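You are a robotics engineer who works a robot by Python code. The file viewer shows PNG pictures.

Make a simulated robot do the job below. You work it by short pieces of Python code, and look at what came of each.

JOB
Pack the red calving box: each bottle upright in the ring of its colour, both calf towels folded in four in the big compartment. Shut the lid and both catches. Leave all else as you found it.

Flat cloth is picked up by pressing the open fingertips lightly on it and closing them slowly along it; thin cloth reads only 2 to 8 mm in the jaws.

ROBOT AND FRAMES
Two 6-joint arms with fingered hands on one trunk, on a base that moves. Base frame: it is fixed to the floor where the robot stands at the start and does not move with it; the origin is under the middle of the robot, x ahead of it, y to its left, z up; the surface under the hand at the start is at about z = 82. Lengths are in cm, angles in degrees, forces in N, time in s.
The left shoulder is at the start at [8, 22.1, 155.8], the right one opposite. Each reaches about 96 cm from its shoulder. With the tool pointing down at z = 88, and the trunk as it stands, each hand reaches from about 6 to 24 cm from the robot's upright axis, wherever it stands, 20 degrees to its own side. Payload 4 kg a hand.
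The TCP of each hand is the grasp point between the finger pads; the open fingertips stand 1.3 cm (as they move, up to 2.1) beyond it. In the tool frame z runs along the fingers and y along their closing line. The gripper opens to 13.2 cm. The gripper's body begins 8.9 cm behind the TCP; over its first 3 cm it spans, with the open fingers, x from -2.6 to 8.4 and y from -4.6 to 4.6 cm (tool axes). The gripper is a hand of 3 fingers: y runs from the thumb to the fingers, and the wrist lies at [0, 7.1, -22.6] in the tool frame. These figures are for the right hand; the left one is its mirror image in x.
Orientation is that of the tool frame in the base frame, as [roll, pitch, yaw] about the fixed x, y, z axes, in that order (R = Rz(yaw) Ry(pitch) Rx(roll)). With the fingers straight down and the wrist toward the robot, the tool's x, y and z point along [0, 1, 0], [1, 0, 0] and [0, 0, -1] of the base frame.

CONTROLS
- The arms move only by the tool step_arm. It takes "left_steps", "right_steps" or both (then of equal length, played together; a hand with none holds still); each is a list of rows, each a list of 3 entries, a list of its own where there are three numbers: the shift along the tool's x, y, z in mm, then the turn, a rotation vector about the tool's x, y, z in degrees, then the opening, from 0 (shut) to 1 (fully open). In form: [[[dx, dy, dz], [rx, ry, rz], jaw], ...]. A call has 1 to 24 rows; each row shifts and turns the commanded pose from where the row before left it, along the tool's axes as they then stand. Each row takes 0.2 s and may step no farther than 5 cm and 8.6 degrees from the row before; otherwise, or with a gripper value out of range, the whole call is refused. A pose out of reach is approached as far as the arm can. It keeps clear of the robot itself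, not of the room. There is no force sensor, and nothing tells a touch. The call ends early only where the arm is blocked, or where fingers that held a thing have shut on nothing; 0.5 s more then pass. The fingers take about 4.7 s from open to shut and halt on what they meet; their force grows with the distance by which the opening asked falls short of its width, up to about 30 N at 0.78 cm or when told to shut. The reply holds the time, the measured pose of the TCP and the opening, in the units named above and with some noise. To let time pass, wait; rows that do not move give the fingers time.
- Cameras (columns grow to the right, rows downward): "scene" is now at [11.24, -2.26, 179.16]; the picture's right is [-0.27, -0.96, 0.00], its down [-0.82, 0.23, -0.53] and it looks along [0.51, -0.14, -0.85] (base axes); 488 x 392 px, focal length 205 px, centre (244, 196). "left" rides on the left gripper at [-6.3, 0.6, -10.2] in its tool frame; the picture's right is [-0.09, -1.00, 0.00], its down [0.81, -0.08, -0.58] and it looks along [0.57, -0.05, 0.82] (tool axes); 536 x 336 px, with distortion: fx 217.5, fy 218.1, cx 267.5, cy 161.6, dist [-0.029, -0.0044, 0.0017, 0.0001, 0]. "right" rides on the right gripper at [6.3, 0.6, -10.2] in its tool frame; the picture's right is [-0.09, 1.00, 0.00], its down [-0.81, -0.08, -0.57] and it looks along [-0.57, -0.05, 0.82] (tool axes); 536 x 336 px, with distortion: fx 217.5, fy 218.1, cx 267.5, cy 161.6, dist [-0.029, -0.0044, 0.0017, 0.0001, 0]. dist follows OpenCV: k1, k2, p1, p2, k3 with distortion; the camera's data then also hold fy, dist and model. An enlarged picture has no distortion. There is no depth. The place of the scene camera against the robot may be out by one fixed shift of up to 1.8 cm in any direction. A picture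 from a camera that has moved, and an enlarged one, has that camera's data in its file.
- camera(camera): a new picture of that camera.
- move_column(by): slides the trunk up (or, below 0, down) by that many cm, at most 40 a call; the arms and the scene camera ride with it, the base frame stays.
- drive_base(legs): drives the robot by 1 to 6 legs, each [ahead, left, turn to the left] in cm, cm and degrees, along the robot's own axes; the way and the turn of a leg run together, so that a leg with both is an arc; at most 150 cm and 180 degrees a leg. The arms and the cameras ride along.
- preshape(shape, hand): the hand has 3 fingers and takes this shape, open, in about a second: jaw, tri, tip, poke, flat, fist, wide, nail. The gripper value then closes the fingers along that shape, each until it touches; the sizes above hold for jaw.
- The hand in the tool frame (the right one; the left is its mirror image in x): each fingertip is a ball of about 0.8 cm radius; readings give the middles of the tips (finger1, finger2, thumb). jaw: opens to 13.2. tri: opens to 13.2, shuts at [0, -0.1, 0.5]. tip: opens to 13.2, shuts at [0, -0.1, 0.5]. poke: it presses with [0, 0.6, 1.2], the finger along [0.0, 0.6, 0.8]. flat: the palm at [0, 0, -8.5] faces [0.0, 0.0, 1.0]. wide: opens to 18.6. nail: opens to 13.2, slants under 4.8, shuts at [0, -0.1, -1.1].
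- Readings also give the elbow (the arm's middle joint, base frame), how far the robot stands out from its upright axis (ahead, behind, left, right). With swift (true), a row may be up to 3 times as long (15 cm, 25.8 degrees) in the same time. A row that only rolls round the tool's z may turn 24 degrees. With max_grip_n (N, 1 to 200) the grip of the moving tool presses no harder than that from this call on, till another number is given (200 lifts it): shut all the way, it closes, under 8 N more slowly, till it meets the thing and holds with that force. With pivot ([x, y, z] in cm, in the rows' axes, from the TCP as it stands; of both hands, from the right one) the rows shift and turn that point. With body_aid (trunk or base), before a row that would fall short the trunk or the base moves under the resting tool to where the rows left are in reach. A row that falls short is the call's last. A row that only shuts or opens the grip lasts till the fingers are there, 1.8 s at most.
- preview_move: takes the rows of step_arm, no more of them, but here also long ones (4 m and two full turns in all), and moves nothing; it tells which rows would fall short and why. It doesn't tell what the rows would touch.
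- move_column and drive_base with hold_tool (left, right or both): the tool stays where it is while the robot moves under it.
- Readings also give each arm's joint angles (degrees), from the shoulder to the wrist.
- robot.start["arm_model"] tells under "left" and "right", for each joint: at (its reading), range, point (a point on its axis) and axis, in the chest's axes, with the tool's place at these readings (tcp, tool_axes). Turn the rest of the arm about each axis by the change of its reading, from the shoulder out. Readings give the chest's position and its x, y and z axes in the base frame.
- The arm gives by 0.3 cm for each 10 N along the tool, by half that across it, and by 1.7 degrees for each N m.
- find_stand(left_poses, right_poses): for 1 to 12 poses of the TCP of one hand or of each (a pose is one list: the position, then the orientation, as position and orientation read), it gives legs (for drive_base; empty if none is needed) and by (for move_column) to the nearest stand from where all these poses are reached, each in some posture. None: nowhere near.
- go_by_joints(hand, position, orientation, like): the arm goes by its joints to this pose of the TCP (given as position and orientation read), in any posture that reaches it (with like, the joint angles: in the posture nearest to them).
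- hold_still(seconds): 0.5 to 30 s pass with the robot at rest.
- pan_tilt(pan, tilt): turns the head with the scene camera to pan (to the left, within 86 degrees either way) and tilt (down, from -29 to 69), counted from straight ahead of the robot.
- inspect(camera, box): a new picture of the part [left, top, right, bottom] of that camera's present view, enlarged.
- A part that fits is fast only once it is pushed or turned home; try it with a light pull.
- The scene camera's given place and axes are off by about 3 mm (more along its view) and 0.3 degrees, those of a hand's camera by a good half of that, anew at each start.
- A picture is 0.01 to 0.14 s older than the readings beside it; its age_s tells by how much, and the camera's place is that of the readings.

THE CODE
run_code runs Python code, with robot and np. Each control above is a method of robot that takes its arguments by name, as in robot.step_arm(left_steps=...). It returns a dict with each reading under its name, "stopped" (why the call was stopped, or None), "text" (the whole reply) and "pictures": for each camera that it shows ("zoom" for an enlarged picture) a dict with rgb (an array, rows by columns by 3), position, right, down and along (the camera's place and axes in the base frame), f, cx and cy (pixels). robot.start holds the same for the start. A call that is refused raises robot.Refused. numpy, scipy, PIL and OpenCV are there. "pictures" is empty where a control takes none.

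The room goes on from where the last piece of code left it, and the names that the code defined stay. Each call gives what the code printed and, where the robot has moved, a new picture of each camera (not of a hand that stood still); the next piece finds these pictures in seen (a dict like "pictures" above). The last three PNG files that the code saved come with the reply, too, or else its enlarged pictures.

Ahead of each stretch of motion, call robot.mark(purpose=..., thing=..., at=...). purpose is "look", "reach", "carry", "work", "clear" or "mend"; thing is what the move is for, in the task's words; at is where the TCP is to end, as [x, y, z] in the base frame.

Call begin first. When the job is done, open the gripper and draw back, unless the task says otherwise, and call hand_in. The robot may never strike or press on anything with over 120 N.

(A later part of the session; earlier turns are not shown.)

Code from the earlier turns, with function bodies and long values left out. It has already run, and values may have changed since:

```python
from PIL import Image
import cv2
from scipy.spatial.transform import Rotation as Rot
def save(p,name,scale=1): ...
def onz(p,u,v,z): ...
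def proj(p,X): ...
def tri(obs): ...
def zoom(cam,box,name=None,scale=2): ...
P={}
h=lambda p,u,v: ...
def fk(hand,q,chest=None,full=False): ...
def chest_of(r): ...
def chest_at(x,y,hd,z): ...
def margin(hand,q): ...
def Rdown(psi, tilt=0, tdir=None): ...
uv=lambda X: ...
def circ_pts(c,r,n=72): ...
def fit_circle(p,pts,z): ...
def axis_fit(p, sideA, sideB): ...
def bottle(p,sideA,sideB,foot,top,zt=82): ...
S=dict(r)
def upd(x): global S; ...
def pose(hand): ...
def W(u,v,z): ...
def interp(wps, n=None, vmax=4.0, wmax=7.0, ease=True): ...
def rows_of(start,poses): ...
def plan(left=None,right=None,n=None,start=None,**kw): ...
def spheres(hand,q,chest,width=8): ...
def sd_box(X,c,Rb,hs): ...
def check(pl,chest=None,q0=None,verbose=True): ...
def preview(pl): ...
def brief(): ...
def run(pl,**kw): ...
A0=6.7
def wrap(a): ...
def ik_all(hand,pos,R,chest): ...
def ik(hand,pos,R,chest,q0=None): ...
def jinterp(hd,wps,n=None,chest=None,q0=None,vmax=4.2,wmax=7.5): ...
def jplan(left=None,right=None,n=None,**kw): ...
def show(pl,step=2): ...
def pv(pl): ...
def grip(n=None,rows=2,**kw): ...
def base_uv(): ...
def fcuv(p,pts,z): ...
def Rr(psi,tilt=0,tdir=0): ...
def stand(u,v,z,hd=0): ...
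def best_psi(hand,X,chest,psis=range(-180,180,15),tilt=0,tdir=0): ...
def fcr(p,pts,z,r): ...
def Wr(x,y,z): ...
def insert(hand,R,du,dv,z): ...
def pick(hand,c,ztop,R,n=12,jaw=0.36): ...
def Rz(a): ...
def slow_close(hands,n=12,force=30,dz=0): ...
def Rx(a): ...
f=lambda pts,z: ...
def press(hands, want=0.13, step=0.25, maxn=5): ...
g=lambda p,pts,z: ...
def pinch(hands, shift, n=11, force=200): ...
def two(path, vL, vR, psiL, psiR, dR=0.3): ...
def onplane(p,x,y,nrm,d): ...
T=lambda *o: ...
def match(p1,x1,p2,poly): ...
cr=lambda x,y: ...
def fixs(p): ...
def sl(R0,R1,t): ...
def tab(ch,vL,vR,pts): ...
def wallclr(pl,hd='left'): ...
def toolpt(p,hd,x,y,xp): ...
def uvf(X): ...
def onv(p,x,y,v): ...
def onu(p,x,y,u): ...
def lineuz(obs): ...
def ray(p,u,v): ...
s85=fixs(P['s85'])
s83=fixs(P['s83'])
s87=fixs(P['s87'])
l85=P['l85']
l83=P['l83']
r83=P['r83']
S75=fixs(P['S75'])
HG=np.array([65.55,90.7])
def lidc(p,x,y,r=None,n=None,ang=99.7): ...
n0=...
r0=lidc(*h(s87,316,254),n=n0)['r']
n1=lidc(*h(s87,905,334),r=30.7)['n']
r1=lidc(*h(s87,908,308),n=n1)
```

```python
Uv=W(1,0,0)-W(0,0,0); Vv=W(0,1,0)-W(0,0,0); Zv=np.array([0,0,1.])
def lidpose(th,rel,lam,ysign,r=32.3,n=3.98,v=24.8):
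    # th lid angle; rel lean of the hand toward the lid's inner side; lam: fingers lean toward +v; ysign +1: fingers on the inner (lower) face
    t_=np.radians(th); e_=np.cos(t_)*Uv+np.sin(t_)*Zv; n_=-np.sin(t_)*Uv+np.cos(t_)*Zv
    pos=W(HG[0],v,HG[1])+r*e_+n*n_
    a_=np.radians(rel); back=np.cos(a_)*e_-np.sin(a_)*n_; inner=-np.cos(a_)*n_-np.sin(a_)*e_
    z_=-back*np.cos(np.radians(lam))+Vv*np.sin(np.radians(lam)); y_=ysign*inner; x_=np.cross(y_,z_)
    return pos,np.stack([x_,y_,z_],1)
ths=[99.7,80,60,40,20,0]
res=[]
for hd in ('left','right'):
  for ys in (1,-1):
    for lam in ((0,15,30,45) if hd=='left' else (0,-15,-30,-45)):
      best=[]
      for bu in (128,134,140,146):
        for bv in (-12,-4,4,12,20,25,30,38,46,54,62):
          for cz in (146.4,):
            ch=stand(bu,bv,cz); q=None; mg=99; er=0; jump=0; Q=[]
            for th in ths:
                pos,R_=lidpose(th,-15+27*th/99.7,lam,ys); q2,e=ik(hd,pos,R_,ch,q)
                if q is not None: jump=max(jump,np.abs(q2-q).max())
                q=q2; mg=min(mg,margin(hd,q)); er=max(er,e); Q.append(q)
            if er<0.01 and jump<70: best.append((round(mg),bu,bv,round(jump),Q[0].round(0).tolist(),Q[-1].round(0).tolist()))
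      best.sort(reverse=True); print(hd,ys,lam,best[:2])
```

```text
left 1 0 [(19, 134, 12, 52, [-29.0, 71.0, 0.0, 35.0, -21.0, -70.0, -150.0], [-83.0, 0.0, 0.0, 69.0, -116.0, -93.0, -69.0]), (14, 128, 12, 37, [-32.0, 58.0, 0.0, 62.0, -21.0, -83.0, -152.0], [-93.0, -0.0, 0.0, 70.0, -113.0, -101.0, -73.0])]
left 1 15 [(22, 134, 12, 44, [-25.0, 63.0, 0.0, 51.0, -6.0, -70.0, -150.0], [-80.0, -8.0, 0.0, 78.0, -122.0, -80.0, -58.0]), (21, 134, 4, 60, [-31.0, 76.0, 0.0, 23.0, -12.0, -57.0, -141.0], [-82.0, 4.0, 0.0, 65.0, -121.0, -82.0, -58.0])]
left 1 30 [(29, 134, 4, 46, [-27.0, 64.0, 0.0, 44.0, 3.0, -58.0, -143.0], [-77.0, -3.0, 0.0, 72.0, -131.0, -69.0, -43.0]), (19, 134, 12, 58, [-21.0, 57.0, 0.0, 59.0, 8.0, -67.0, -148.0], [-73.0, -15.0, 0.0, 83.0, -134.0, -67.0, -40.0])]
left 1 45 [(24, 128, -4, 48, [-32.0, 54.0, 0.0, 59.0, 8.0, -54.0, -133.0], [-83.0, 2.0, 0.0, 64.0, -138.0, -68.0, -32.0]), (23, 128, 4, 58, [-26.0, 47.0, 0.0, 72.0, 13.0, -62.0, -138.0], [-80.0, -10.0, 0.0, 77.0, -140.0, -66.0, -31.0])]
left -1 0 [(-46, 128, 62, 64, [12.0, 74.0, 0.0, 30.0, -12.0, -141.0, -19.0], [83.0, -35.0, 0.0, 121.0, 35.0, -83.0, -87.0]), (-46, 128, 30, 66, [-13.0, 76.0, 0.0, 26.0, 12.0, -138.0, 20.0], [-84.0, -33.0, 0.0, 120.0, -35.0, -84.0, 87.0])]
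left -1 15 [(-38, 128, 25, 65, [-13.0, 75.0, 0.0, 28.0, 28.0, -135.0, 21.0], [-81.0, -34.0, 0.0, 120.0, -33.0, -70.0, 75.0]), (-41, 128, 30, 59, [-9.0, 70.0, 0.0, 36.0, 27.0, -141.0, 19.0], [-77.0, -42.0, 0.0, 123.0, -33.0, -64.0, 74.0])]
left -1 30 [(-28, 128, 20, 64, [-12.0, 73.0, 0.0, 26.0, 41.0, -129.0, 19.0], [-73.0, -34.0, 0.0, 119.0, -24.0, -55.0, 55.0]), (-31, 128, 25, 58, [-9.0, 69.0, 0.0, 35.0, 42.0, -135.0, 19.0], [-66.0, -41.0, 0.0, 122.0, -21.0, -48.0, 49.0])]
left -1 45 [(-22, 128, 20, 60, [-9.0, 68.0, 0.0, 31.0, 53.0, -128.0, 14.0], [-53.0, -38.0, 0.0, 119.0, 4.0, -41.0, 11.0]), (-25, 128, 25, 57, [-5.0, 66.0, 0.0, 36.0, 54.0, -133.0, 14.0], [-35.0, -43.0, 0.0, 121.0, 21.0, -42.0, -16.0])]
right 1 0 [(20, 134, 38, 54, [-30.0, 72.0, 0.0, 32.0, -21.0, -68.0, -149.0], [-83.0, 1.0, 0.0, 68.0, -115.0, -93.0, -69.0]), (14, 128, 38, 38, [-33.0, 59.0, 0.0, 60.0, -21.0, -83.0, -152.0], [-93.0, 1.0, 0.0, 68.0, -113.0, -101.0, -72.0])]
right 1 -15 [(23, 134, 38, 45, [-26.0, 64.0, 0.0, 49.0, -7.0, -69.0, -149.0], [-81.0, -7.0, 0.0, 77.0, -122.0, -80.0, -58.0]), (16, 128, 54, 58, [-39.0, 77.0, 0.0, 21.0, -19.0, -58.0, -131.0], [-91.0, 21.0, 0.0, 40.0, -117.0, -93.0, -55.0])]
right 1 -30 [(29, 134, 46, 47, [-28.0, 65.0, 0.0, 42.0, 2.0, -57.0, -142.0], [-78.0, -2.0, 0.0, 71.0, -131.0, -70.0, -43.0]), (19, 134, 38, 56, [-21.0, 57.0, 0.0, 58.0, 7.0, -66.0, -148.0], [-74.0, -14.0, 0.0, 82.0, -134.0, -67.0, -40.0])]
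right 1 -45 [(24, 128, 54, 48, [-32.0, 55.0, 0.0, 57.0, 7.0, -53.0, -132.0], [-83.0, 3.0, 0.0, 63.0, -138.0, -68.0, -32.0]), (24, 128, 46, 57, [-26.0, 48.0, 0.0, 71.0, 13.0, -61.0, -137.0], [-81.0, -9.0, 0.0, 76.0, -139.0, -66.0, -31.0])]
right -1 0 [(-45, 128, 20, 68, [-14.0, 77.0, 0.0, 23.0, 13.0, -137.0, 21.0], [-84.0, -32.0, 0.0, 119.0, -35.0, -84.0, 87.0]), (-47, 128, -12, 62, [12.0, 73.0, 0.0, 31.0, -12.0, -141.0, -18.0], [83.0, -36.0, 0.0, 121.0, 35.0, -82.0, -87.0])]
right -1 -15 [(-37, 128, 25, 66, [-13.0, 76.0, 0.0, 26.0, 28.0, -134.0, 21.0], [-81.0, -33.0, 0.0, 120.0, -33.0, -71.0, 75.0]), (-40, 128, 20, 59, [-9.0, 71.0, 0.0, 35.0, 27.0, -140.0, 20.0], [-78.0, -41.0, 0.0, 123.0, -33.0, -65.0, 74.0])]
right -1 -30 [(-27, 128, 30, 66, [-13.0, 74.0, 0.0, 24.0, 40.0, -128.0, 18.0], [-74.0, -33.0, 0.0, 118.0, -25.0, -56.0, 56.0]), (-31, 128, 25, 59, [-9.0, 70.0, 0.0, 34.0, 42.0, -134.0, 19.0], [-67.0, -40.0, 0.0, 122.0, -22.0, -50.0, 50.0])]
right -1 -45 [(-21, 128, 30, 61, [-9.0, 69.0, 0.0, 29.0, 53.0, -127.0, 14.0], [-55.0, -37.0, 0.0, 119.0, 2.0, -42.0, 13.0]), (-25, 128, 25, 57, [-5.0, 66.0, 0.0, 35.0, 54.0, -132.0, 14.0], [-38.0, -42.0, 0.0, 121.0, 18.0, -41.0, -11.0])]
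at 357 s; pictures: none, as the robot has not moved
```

```python
s88=fixs(P['s88']); r85=P['r85']
print('plate root L',T(h(s88,428,267),h(r85,350,92)),'root R',T(h(s88,597,243),h(r85,222,104)))
print('lug L top out',T(h(s88,418,300),h(r85,372,55)),'lug L top in',T(h(s88,398,232),h(r85,364,113)))
print('lug R top out',T(h(s88,638,268),h(r85,207,75)),'lug R top in',T(h(s88,613,200),h(r85,207,135)))
im=Image.fromarray(P['l83']['rgb']).crop((0,150,80,210)).resize((960,720),Image.LANCZOS); im.save('z1.png')
im=Image.fromarray(P['r82']['rgb']).crop((70,150,150,210)).resize((960,720),Image.LANCZOS); im.save('z2.png')
b_=zoom('scene',[255,235,305,275],'z3.png',2); P['s89']=b_
```

```text
plate root L ([97.2, 35.8, 87.4], [0.02, 0.02]) root R ([97.2, 39.6, 87.2], [0.05, 0.05])
lug L top out ([98.0, 35.3, 87.4], [0.11, 0.11]) lug L top in ([96.5, 35.3, 87.6], [0.06, 0.06])
lug R top out ([98.0, 40.1, 87.4], [0.15, 0.15]) lug R top in ([96.4, 40.1, 87.5], [0.05, 0.05])
at 357 s; pictures: z1.png, z2.png, z3.png
```

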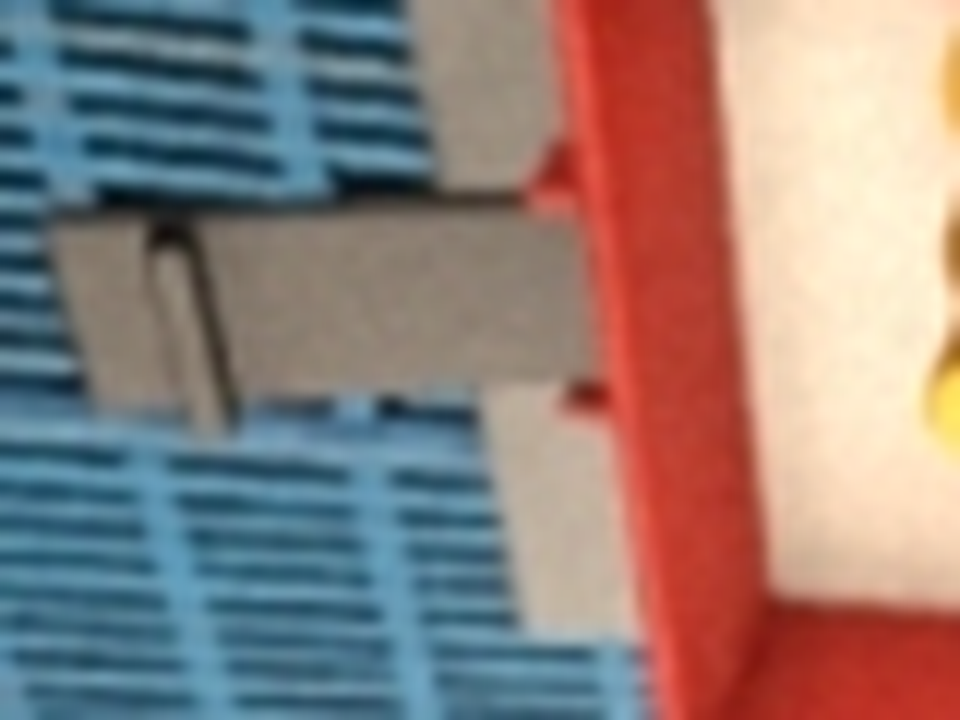

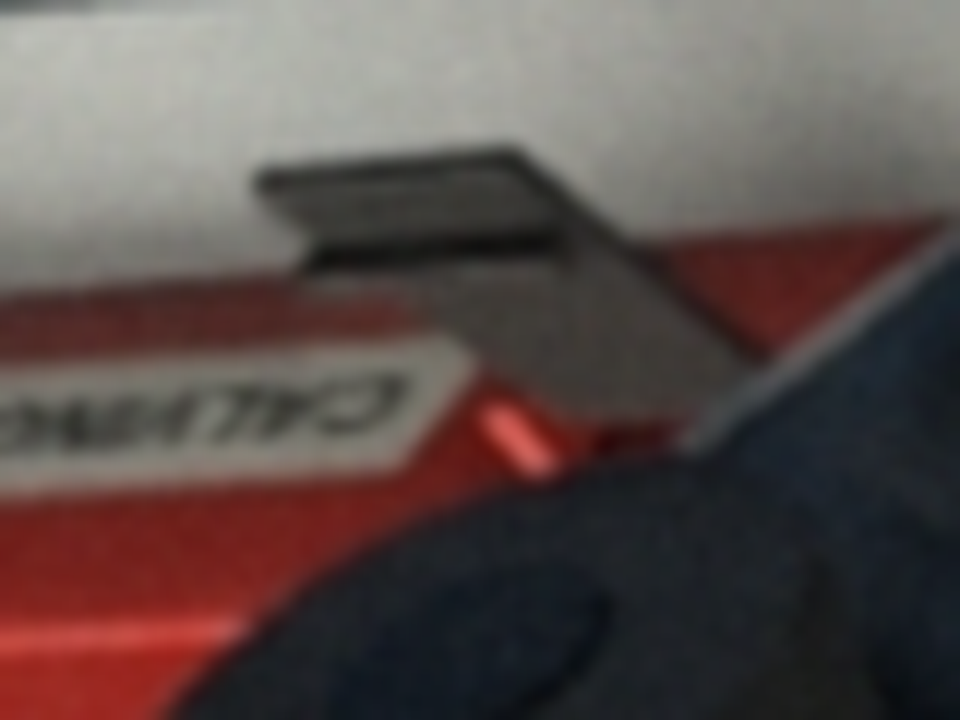

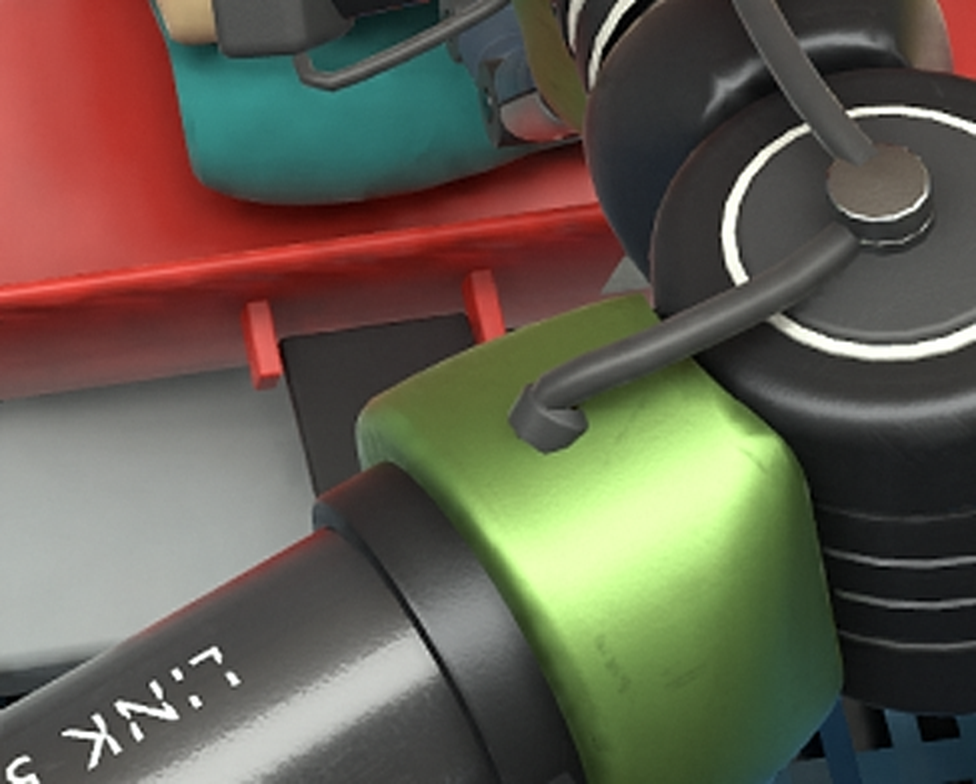

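```python
c1=lambda x,y:(x/12-0.5+0.04,150+y/12-0.5); c2=lambda x,y:(70+x/12-0.5,150+y/12-0.5)
print('R tip',onv(l83,*c1(50,225),35.8),onv(l83,*c1(90,410),39.6),'root',onv(l83,*c1(580,212),35.8),onv(l83,*c1(595,380),39.6))
print('R tip z',uv(onz(l83,*c1(50,225),87.3)),uv(onz(l83,*c1(90,410),87.3)),'rib',uv(onz(l83,*c1(175,228),87.3)))
print('R rib',T(h(s88,535,475),(l83,*c1(160,232))),T(h(s88,535,450),(l83,*c1(175,255))))
r82=P['r82']
print('L tip',onv(r82,*c2(255,190),13.8),onv(r82,*c2(510,165),10.0),'root',onv(r82,*c2(555,415),13.8))
print('L tip z',uv(onz(r82,*c2(255,190),87.3)),uv(onz(r82,*c2(510,165),87.3)),uv(onz(r82,*c2(555,415),87.3)))
s89=fixs(P['s89']); print('L root',uv(onz(*h(s89,280,340),87.3)),uv(onz(*h(s89,465,314),87.3)))
print(robot.start['text'][-1500:])
```

```text
R tip [103.2  35.8  88.8] [103.3  39.6  88.8] root [97.5 35.8 87.4] [97.6 39.6 87.3]
R tip z [104.03  37.33  87.3 ] [104.18  41.31  87.3 ] rib [102.53  37.12  87.3 ]
R rib ([101.9, 35.7, 88.8], [0.03, 0.03]) ([101.5, 35.7, 89.3], [0.04, 0.04])
L tip [103.3  13.8  89.1] [103.3  10.   89.1] root [97.6 13.8 87.7]
L tip z [101.95  16.14  87.3 ] [101.98  11.99  87.3 ] [97.24 14.26 87.3 ]
L root [97.12  9.79 87.3 ] [97.13 13.66 87.3 ]
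t: 0.0
left_position: [66.51, 1.01, 110.21]
left_orientation: [-179.9, -0.1, 89.9]
left_width: 13.18
left_shape: jaw
left_fingertips: [[-1.1, 7.39, 0.55], [1.2, 7.42, 0.47], [-0.01, -7.55, 0.38]]
left_joint angles: [-17.9, 66.5, 0.0, 10.7, 12.5, -115.1, 19.3]
left_elbow: [42.2, 11.0, 144.4]
right_position: [60.07, -22.19, 94.25]
right_orientation: [180.0, 0.0, 90.0]
right_width: 13.18
right_shape: jaw
right_fingertips: [[1.14, 7.44, 0.53], [-1.28, 7.4, 0.61], [0.07, -7.57, 0.36]]
right_joint angles: [0.1, 38.7, 0.0, 37.5, 0.0, -116.0, 0.0]
right_elbow: [34.4, -22.1, 128.9]
trunk travel left (down, up): [-81.1, 2.9]
robot x, y, heading: [-0.42, 0.17, 0.1]
stands out: [80.0, 29.0, 31.0, 29.0]
chest position: [0.61, -0.1, 155.82]
chest axes: [[1.0, 0.0, -0.0039], [0.0, 1.0, 0.0006], [0.0039, -0.0006, 1.0]]
head pan, tilt: [-15.9, 58.0]
at 357 s; pictures: none, as the robot has not moved
```

```python
CH=np.array([97.4,87.1])
def handR(tau,lam,yaw=0):
    # fingers below / toward the robot, hand leaning forward by tau, toward +v by lam
    a_=np.radians(tau); back=np.cos(a_)*Zv+np.sin(a_)*Uv; y_=np.cos(a_)*Uv-np.sin(a_)*Zv
    z_=-back*np.cos(np.radians(lam))+Vv*np.sin(np.radians(lam)); return np.stack([np.cross(y_,z_),y_,z_],1)
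def catchpose(v,phi,tau,lam,rad=5.0,off=1.05,jaw=0.5):
    t_=np.radians(phi); c_=CH+rad*np.array([np.cos(t_),np.sin(t_)])+off*np.array([np.sin(t_),-np.cos(t_)])
    R_=handR(tau,lam); return W(c_[0],v,c_[1])-R_@np.array([0,jaw*6.6+0.8,0.5]),R_
def as_here(pos,R_,bu,bv,hdg=0):
    # the pose that has the same place against the robot as it stands now
    b0=S['robot x, y, heading']; Rn=Rot.from_euler('z',b0[2],degrees=True).as_matrix(); Rh=Rot.from_euler('z',A0+180+hdg,degrees=True).as_matrix()
    M=Rn@Rh.T; return np.r_[np.array([b0[0],b0[1],0])+M@(pos-W(bu,bv,0)),Rot.from_matrix(M@R_).as_euler('xyz',degrees=True)].round(2).tolist()
def fs(hd,poses,bu,bv,hdg=0):
    x=robot.find_stand(**{hd+'_poses':[as_here(*p_,bu,bv,hdg) for p_ in poses]}); return x['text'][:200].replace('\n',' ')
for lam in (15,25):
    poses=[lidpose(th,-15+27*th/99.7,lam,1) for th in ths]
    for bu,bv in ((134,4),(134,10),(130,0),(137,12)):
        ch=stand(bu,bv,146.4); o=[ik('left',*p_,ch) for p_ in poses]
        print(lam,bu,bv,'m',[round(margin('left',q)) for q,e in o],'e',round(max(e for q,e in o),1),fs('left',poses,bu,bv))
```

```text
15 134 4 m [21, 29, 34, 34, 30, 25] e 0 legs: [[7.5, -15.0, 0.0]] by: 0.0
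15 134 10 m [24, 24, 29, 25, 33, 26] e 0 legs: [[7.5, -7.5, 0.0]] by: 0.0
15 130 0 m [34, 33, 38, 35, 23, 18] e 0 legs: [[7.5, -15.0, 0.0]] by: -10.0
15 137 12 m [22, 22, 26, 25, 38, 32] e 0 legs: [[7.5, -15.0, 0.0]] by: 0.0
25 134 4 m [29, 31, 36, 30, 33, 28] e 0 legs: [[7.5, -15.0, 0.0]] by: 0.0
25 134 10 m [25, 26, 27, 22, 36, 30] e 0 legs: [[7.5, -7.5, 0.0]] by: 0.0
25 130 0 m [34, 35, 37, 34, 26, 20] e 0 legs: [[7.5, -15.0, 0.0]] by: 0.0
25 137 12 m [22, 24, 27, 22, 35, 31] e 0 legs: [[7.5, -7.5, 0.0]] by: 0.0
at 357 s; pictures: scene
```

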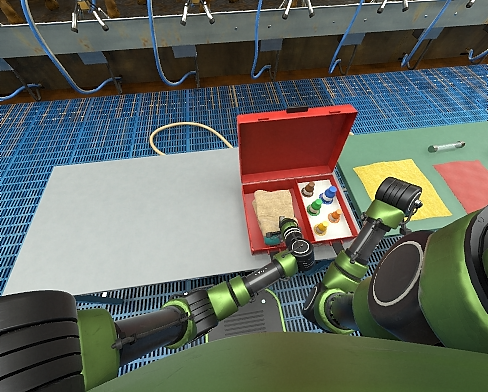

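```python
for bu,bv in ((134,4),(134,12),(128,12),(127,19),(130,16)):
    lam=20; poses=[lidpose(th,-15+27*th/99.7,lam,1) for th in ths]
    ch=stand(bu,bv,146.4); o=[ik('left',*p_,ch) for p_ in poses]
    print(bu,bv,'m',[round(margin('left',q)) for q,e in o],'J4',[round(q[3]) for q,e in o],'J1',[round(q[0]) for q,e in o])
    print('   ',[fs('left',[p_],bu,bv) for p_ in poses])
```

```text
134 4 m [30, 30, 35, 32, 32, 26] J4 [33, 86, 110, 115, 101, 68] J1 [-30, -38, -49, -63, -75, -81]
    ['legs: [[15.0, -7.5, 0.0]] by: 0.0', 'legs: [] by: 0.0', 'legs: [] by: 0.0', 'legs: [] by: 0.0', 'legs: [] by: 0.0', 'legs: [] by: -10.0']
134 12 m [23, 24, 26, 21, 35, 28] J4 [54, 97, 121, 126, 112, 80] J1 [-24, -31, -42, -57, -71, -79]
    ['legs: [[7.5, -7.5, 0.0]] by: 0.0', 'legs: [] by: 0.0', 'legs: [] by: 0.0', 'legs: [] by: 0.0', 'legs: [] by: 0.0', 'legs: [] by: -10.0']
128 12 m [24, 25, 18, 16, 24, 16] J4 [74, 109, 129, 131, 114, 81] J1 [-26, -34, -48, -67, -83, -91]
    ['legs: [[7.5, 0.0, 0.0]] by: 0.0', 'legs: [] by: 0.0', 'legs: [] by: 0.0', 'legs: [] by: 0.0', 'legs: [] by: 0.0', 'legs: [] by: -10.0']
127 19 m [19, 20, 9, 7, 23, 13] J4 [85, 118, 138, 140, 121, 88] J1 [-20, -27, -41, -62, -84, -94]
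    ['legs: [] by: 0.0', 'legs: [] by: 0.0', 'legs: [] by: 0.0', 'legs: [] by: 0.0', 'legs: [] by: 0.0', 'legs: [] by: 0.0']
130 16 m [21, 21, 16, 12, 29, 21] J4 [73, 109, 131, 135, 118, 85] J1 [-22, -29, -41, -59, -77, -86]
    ['legs: [[7.5, 0.0, 0.0]] by: 0.0', 'legs: [] by: 0.0', 'legs: [] by: 0.0', 'legs: [] by: 0.0', 'legs: [] by: 0.0', 'legs: [] by: 0.0']
at 357 s; pictures: scene
```

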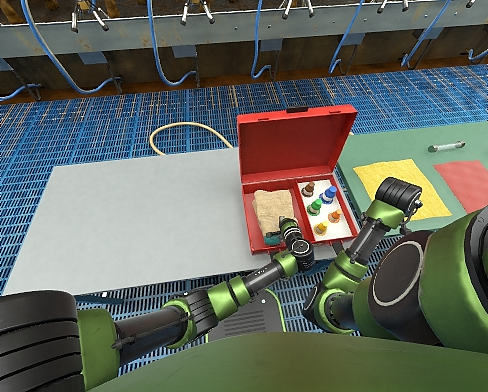

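```python
def to_here(pos,R_,bu,bv,hdg=0):
    o=as_here(pos,R_,bu,bv,hdg); return np.array(o[:3]),Rot.from_euler('xyz',o[3:],degrees=True).as_matrix()
def pvlong(hd,poses):
    p0,R0=pose(hd); rows=[]
    for p1,R1 in poses:
        rows.append([(R0.T@(p1-p0)*10).round(2).tolist(),np.degrees(Rot.from_matrix(R0.T@R1).as_rotvec()).round(2).tolist(),0.2]); p0,R0=p1,R1
    t_=robot.preview_move(**{hd+'_steps':rows})['text']
    return [l_ for l_ in t_.split('\n') if ': [' not in l_ or 'row' in l_]
b0=base_uv(); ths=[99.7,80,60,40,20,10,0]
for bu,bv,lam,relend in ((b0[0],b0[1],35,-15),(b0[0],b0[1],45,-15),(134,4,25,-15),(134,10,15,-15)):
    poses=[lidpose(th,relend+(12-relend)*th/99.7,lam,1) for th in ths]
    ch=stand(bu,bv,146.4); o=[ik('left',*p_,ch) for p_ in poses]
    print(bu,bv,lam,'m',[round(margin('left',q)) for q,e in o],'J4',[round(q[3]) for q,e in o],'e',max(e for q,e in o))
    pre=[(W(85,16,105),Rr(180,20,0))]
    print(pvlong('left',pre+[to_here(*p_,bu,bv) for p_ in poses]))
```

```text
127.56559485675473 -3.819255011427407 35 m [39, 41, 37, 35, 25, 21, 19] J4 [55, 92, 110, 112, 96, 82, 61] e 0
['left hand would fall short: row 6, 7, 8 (row 6: the arm would meet the other arm; short by 2.4 cm and 3.0 degrees; another posture of the arm reaches the last pose; with body_aid the robot looks for a place from which the rows are in reach)']
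127.56559485675473 -3.819255011427407 45 m [40, 43, 35, 33, 29, 25, 24] J4 [60, 95, 112, 114, 98, 84, 65] e 0
['every row is in reach']
134 4 25 m [29, 31, 36, 30, 33, 29, 28] J4 [40, 88, 111, 117, 103, 89, 70] e 0
['every row is in reach']
134 10 15 m [24, 24, 29, 25, 33, 28, 26] J4 [47, 93, 116, 122, 108, 94, 75] e 0
['every row is in reach']
at 357 s; pictures: scene
```

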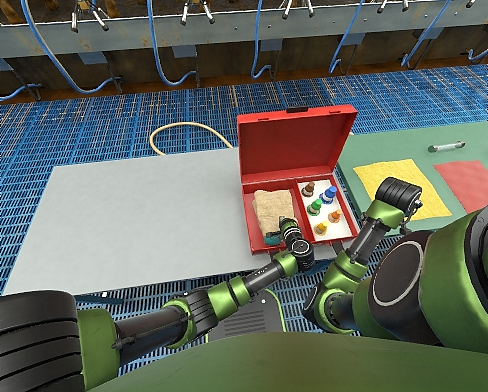

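```python
def rowsto(hd,poses,jaw=0.2):
    p0,R0=pose(hd); rows=[]
    for p1,R1 in poses:
        rows.append([(R0.T@(p1-p0)*10).round(2).tolist(),np.degrees(Rot.from_matrix(R0.T@R1).as_rotvec()).round(2).tolist(),jaw]); p0,R0=p1,R1
    return rows
def pv2(L_,R_):
    m_=max(len(L_),len(R_)); L_=L_+[L_[-1]]*(m_-len(L_)); R_=R_+[R_[-1]]*(m_-len(R_))
    t_=robot.preview_move(left_steps=rowsto('left',L_),right_steps=rowsto('right',R_))['text']
    return [l_[:170] for l_ in t_.split('\n') if ': [' not in l_ or 'row' in l_]
for xyz,ps in (((24,-66,106),70),((20,-64,104),65),((26,-70,110),70)):
    q,e=ik('right',Wr(*xyz),Rr(ps,5,-60),chest_of(S)); print(xyz,q.round(0),margin('right',q))
park=(Wr(24,-66,106),Rr(70,5,-60))
for bu,bv,lam in ((127.5,6,20),(127.5,12,15),(130,12,15),(131,16,12),(127.5,9,18)):
    poses=[lidpose(th,-15+17*th/99.7,lam,1,r=32.4) for th in ths]
    ch=stand(bu,bv,146.4); o=[ik('left',*p_,ch) for p_ in poses]
    print(bu,bv,lam,'m',[round(margin('left',q)) for q,e in o],'J4',[round(q[3]) for q,e in o],'e',max(e for q,e in o))
    print('   ',pv2([(W(85,16,105),Rr(180,20,0))]+[to_here(*p_,bu,bv) for p_ in poses],[park]))
```

```text
(24, -66, 106) [  64.   10.    0.  118.  -28.  -92. -142.] 22.673897126043627
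(20, -64, 104) [  67.    4.    0.  121.  -28.  -91. -140.] 23.900541062019073
(26, -70, 110) [  64.   19.    0.  112.  -28.  -96. -144.] 19.365088681391725
127.5 6 20 m [30, 28, 27, 24, 22, 17, 15] J4 [54, 97, 120, 123, 107, 92, 72] e 0
    ['every row is in reach']
127.5 12 15 m [24, 23, 21, 17, 21, 16, 14] J4 [61, 103, 126, 130, 113, 98, 79] e 0
    ['every row is in reach']
130 12 15 m [23, 23, 24, 18, 26, 21, 19] J4 [52, 98, 123, 129, 113, 98, 79] e 0
    ['every row is in reach']
131 16 12 m [19, 19, 21, 15, 29, 23, 20] J4 [53, 100, 126, 132, 117, 102, 83] e 0
    ['every row is in reach']
127.5 9 18 m [27, 25, 24, 20, 22, 17, 14] J4 [58, 100, 123, 127, 111, 96, 76] e 0
    ['every row is in reach']
at 357 s; pictures: scene
```

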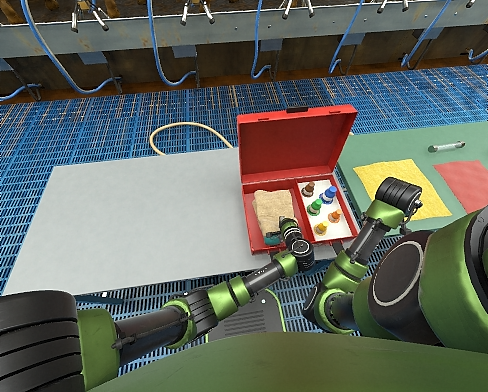

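```python
p1=(W(90.6,16.3,89.6),Rr(-180,18,0),0)
pl=plan(left=[p1],n=2,ease=False); print(wallclr(pl))
rel=plan(left=[(W(90.3,16.3,91.1),Rr(-180,18,0),0.26)],n=7,ease=False,start={'left':p1}); print(wallclr(rel))
up=plan(left=[(W(90,16,96),Rr(-180,17,0),0.33),(W(85,13,107),Rr(-178,16,-10),0.33),(W(76,9,117),Rr(-174,15,-25),0.33)],start={'left':(W(90.3,16.3,91.1),Rr(-180,18,0),0.26)}); check(up); print(wallclr(up))
```

```text
(0.8, 'hand(0, 2.4, -4.5)', 1)
(1.0, 'hand(0, 2.5225714285714287, -4.5)', 0)
left 9 rows ikerr 0.00 margin 21 jump 9 q [ -47.   26.    0.  111.  -35.  -94. -141.] {'table': (11.9, 'hand(0, 3.367934251086475, -4.5)', 0), 'box': (4.2, 'hand(0, 3.367934251086475, -4.5)', 0), 'lid': (10.7, 'hand(0, -3.489, -4.5)', 8)}
(4.1, 'hand(0, 3.367934251086475, -4.5)', 0)
at 357 s; pictures: none, as the robot has not moved
```

```python
run(pl)
robot.mark(purpose='clear',thing='beige calf towel',at=W(76,9,117).round(1).tolist())
rel=plan(left=[(W(90.3,16.3,91.1),Rr(-180,18,0),0.26)],n=7,ease=False); run(rel)
x=robot.camera(camera='left'); P['l90']=x['pictures']['left']; save(P['l90'],'lh.png',2)
P['r90']=zoom('right',[376,20,536,200],'rh.png',2)
a=zoom('scene',[235,170,325,262],'z1.png',2); P['s90']=a
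```

```text
left err [ 0.03  0.08 -0.01] 0.6 deg
left err [-0.03  0.02 -0.02] 0.1 deg
at 360 s; pictures: scene, left, lh.png, rh.png, z1.png
```

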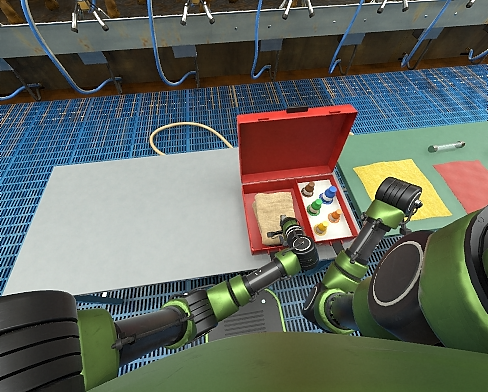

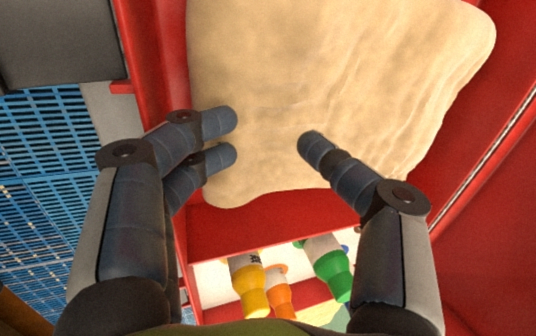

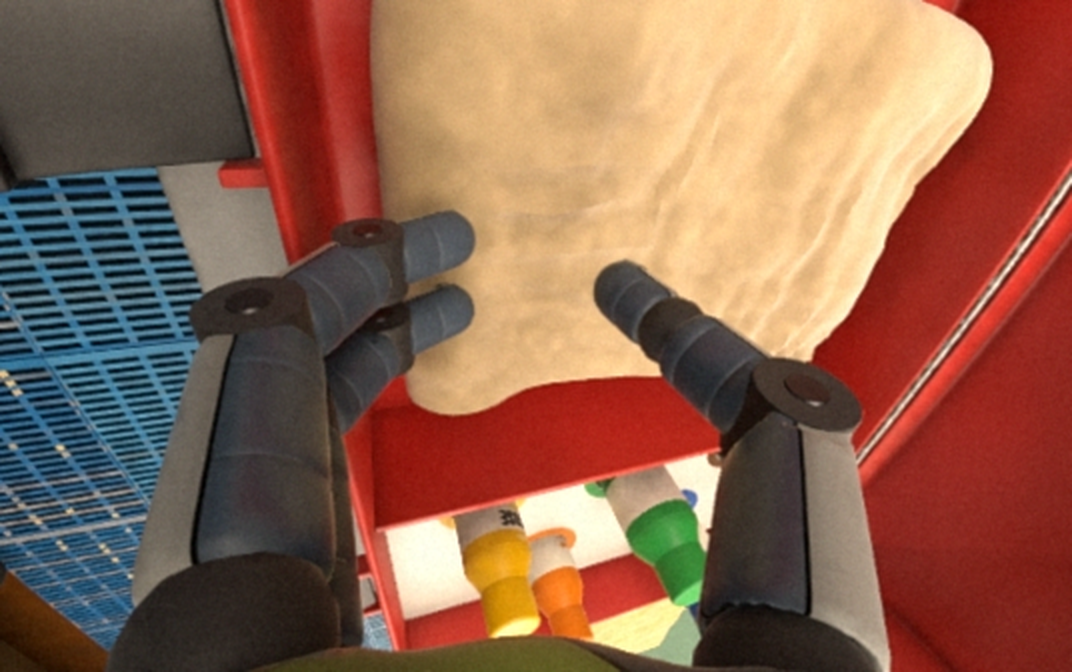

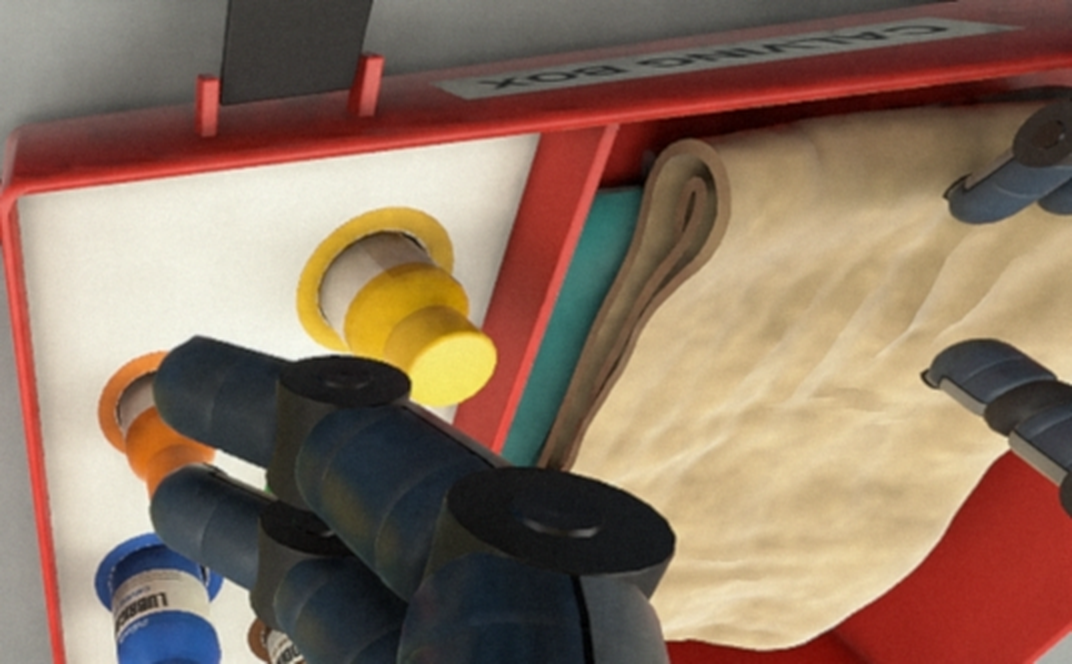

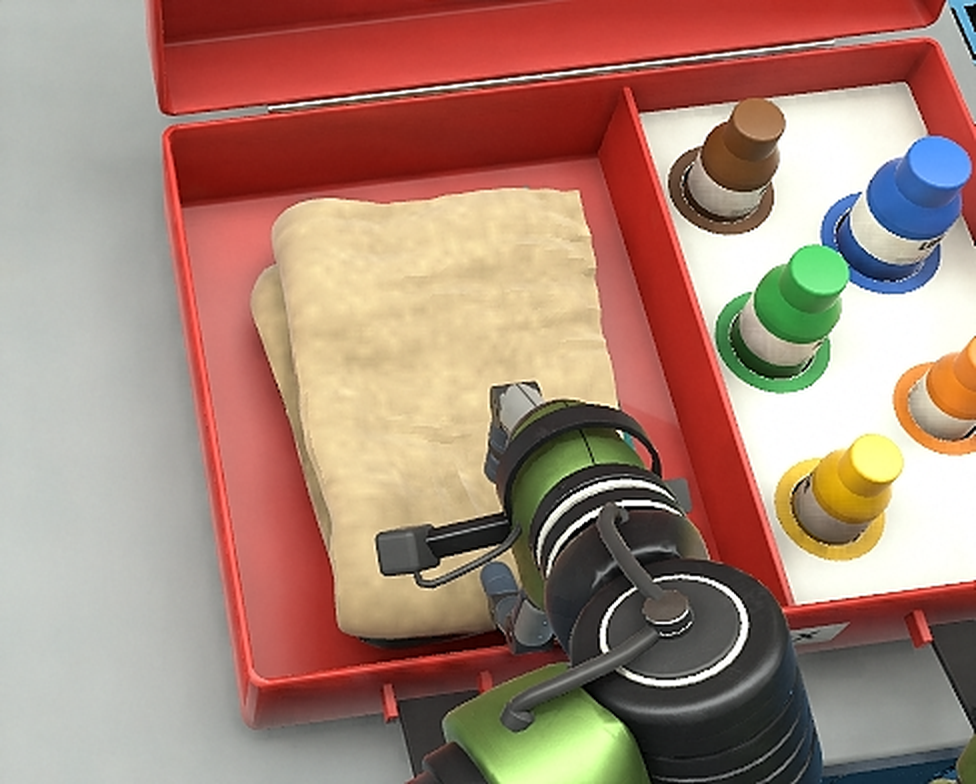

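```python
up=plan(left=[(W(90,16,96),Rr(-180,17,0),0.3),(W(85,13,107),Rr(-178,16,-10),0.33),(W(73,7,120),Rr(-174,13,-25),0.33)]); check(up)
if pv(up): run(up)
a=zoom('scene',[230,160,370,272],'z1.png',2); P['s91']=a
x=robot.camera(camera='left'); P['l91']=x['pictures']['left']; save(P['l91'],'lh.png',2)
P['r91']=zoom('right',[376,20,536,200],'rh.png',2)
brief()
```

```text
left 11 rows ikerr 0.00 margin 18 jump 6 q [ -42.   31.    0.  110.  -32.  -97. -146.] {'table': (11.7, 'hand(0, 3.3155657519875854, -4.5)', 0), 'box': (4.0, 'hand(0, 3.3155657519875854, -4.5)', 0), 'lid': (8.6, 'hand(0, -3.489, -4.5)', 10)}
preview ok
left err [-0.1   0.09 -0.04] 0.3 deg
t 363.2 stopped None base [127.14, 11.09, -173.3] chest z 146.37
  left uvz [ 72.9    7.09 119.96] ori [-168.9, -6.4, 101.9] w 4.16 q [ -42.   31.    0.  110.  -32.  -97. -147.]
  right uvz [ 95.4   46.17 104.06] ori [-177.6, 4.3, 5.1] w 5.14 q [  42.   -6.    0.  133.  -29.  -94. -139.]
at 363 s; pictures: scene, left, z1.png, lh.png, rh.png
```

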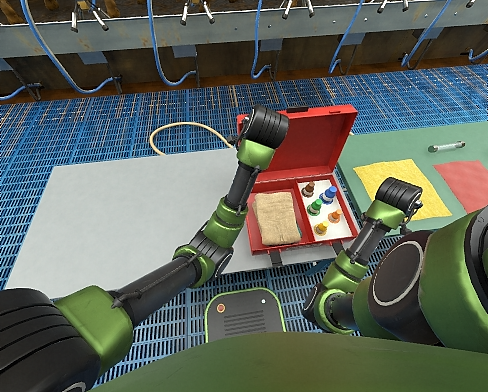

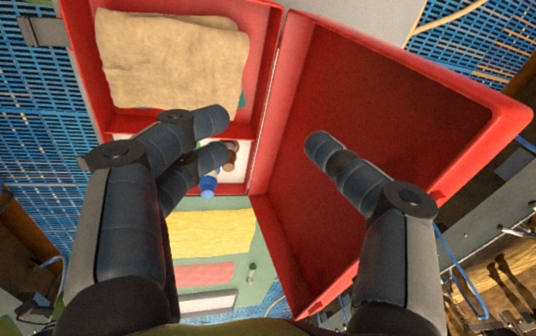

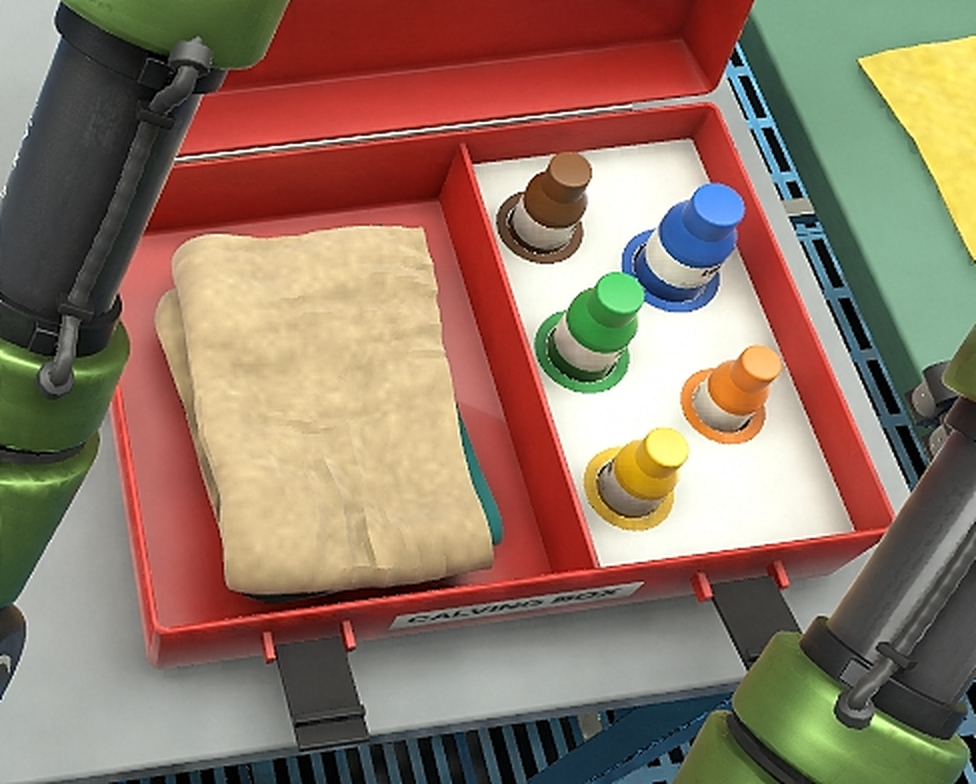

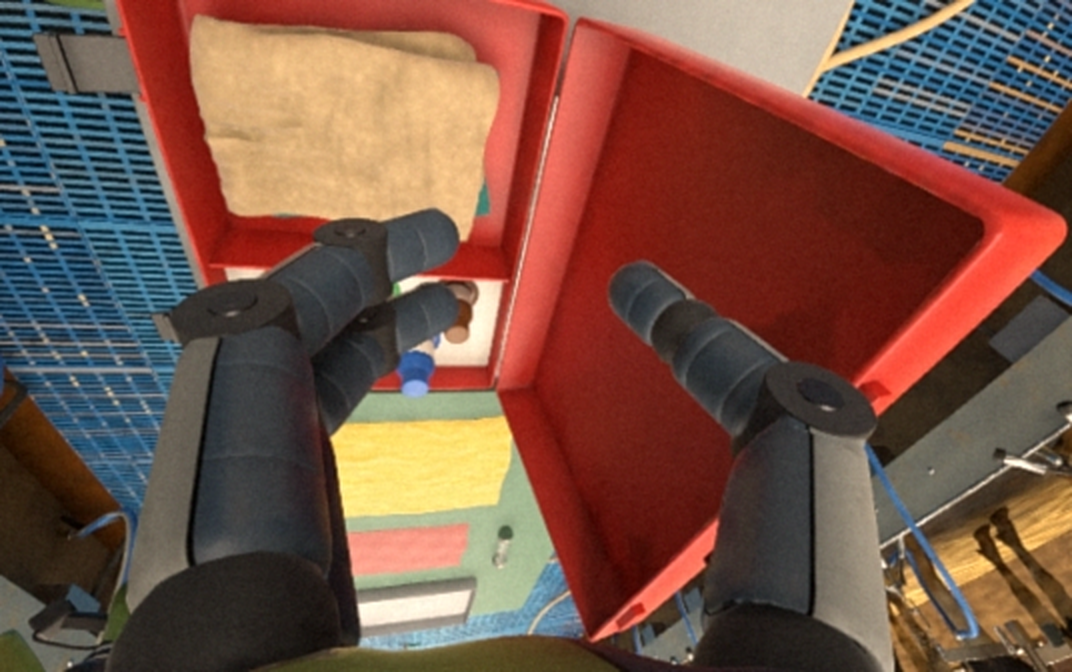

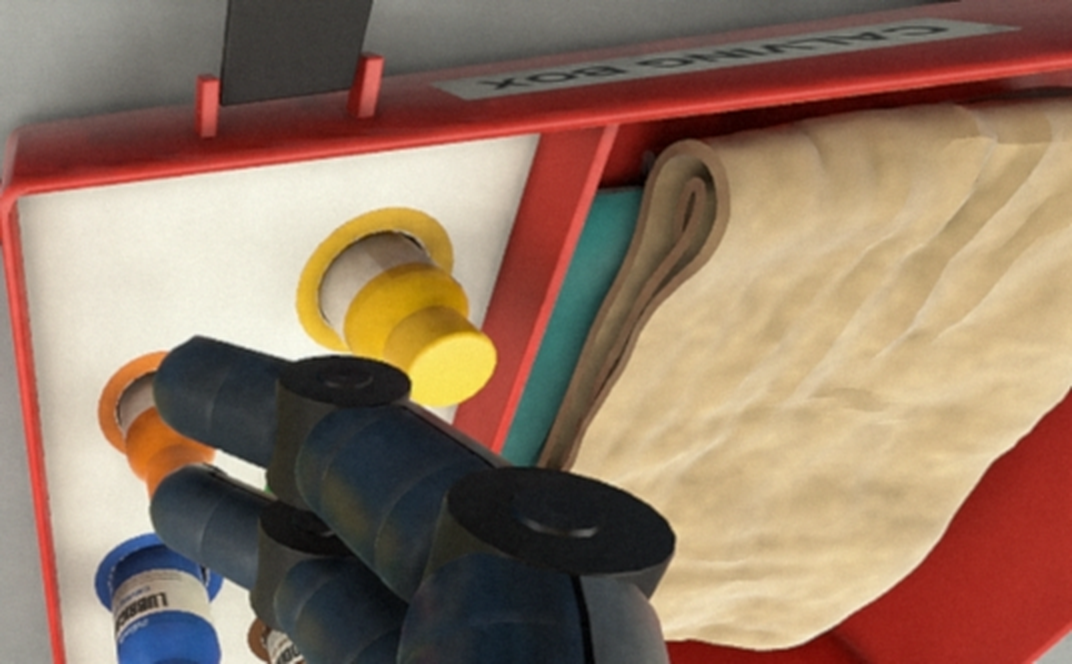

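```python
pg,Rg=lidpose(99.7,2,15,1,r=32.4)
robot.mark(purpose='reach',thing='lid',at=pg.round(1).tolist())
x=upd(robot.drive_base(legs=[[-2.4,-15.8,0]])); print(x['stopped'],base_uv())
pre=lidpose(99.7,2,15,1,r=36.3,v=23.8)
pl=plan(left=[(W(68,23,125.5),sl(pose('left')[1],pre[1],0.45),0.33),(W(61,23.4,127),sl(pose('left')[1],pre[1],0.85),0.33),(pre[0],pre[1],0.33)],vmax=3.2); check(pl); print(uv(pre[0]))
ok=pv(pl)
ths=[99.7,80,60,40,20,10,0]
print(pv2([pre]+[lidpose(th,-15+17*th/99.7,15,1,r=32.4) for th in ths],[pose('right')]))
```

```text
None [ 129.39   11.78 -179.8 ]
left 8 rows ikerr 0.00 margin 15 jump 12 q [ -24.   68.    0.   48.   -2.  -82. -150.] {'table': (28.3, 'elbow', 0), 'box': (21.4, 'elbow', 0), 'lid': (8.5, 'hand(0, 3.489, -4.5)', 7)}
[ 55.51  23.8  125.81]
preview ok
['every row is in reach']
at 366 s; pictures: scene, right, left
```

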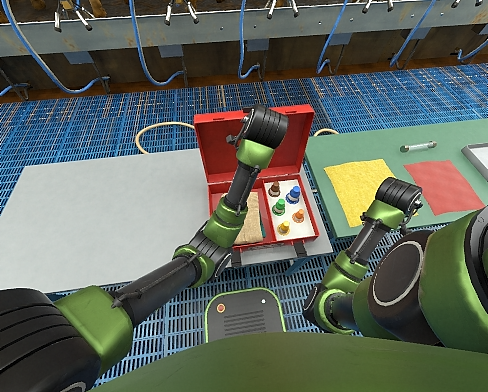

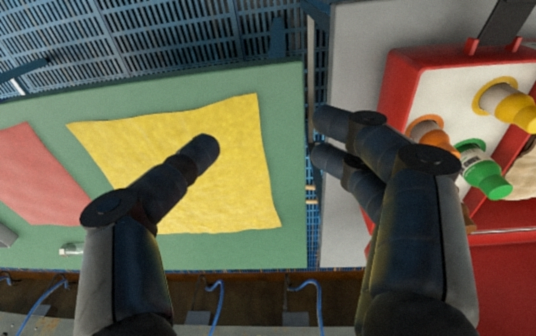

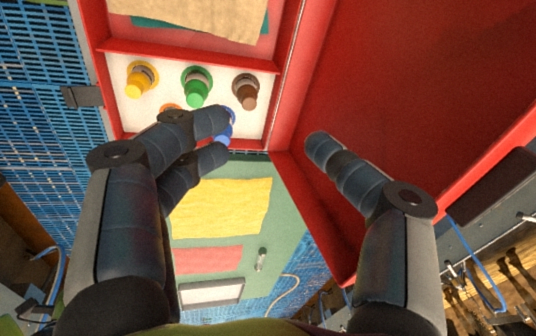

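```python
P['l92']=zoom('left',[416,110,536,250],'lh.png',2)
p=P['l92']
def lidpt(r,n,v,th=99.7):
    t_=np.radians(th); return W(HG[0]+r*np.cos(t_)-n*np.sin(t_),v,HG[1]+r*np.sin(t_)+n*np.cos(t_))
def overlay(p,pts,name,scale=2):
    from PIL import ImageDraw
    im=Image.fromarray(p['rgb']).resize((p['rgb'].shape[1]*scale,p['rgb'].shape[0]*scale),Image.LANCZOS); d_=ImageDraw.Draw(im)
    for x_,y_ in proj(p,np.array(pts))*scale: d_.ellipse([x_-3,y_-3,x_+3,y_+3],fill=(0,255,0))
    im.save(name)
tabpts=lambda th=99.7:[lidpt(r_,n_,v_,th) for r_ in (30.7,32.7) for n_ in (3.5,4.45) for v_ in (20.9,28.7)]+[lidpt(30.7,0,v_,th) for v_ in (15,20,25,30,35)]
overlay(p,tabpts(),'lh.png')
```

```text
at 366 s; pictures: lh.png
```

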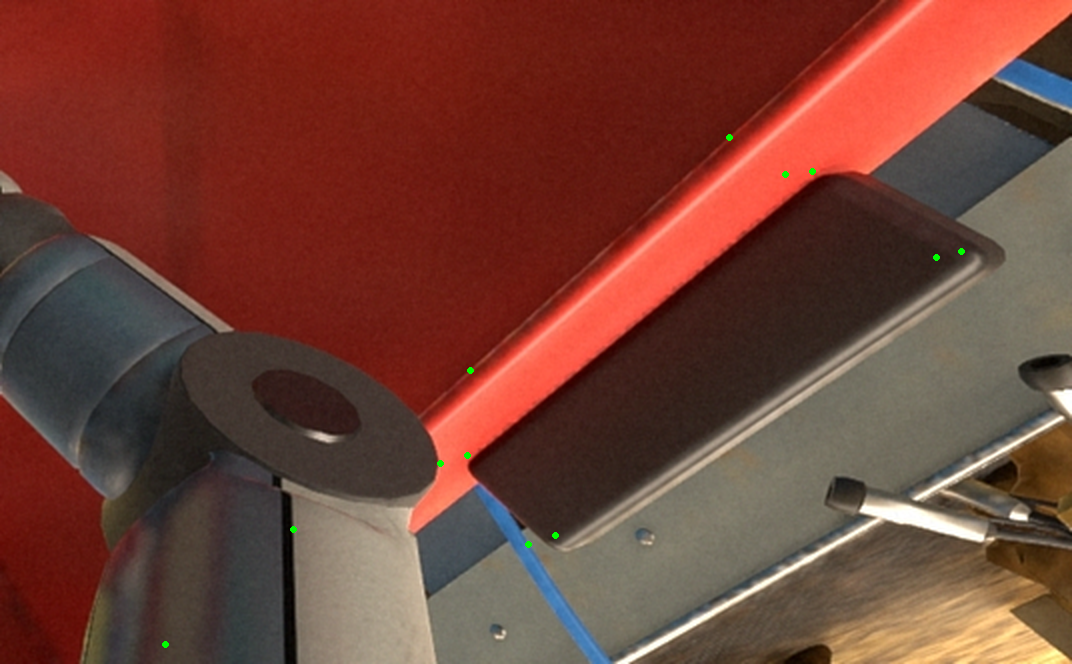

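```python
run(pl); brief()
x=robot.camera(camera='left'); P['l93']=x['pictures']['left']
P['l94']=zoom('left',[168,40,368,200],None); overlay(P['l94'],tabpts(),'lh.png')
```

```text
left err [ 0.02  0.11 -0.01] 0.4 deg
t 367.7 stopped None base [127.13, 26.79, -173.1] chest z 146.37
  left uvz [ 55.53  23.91 125.8 ] ori [171.8, -14.6, 98.7] w 4.16 q [ -25.   67.    0.   51.   -3.  -84. -150.]
  right uvz [ 97.71  61.82 104.05] ori [-177.6, 4.3, 5.1] w 5.14 q [  42.   -6.    0.  133.  -29.  -94. -139.]
at 368 s; pictures: scene, left, lh.png
```

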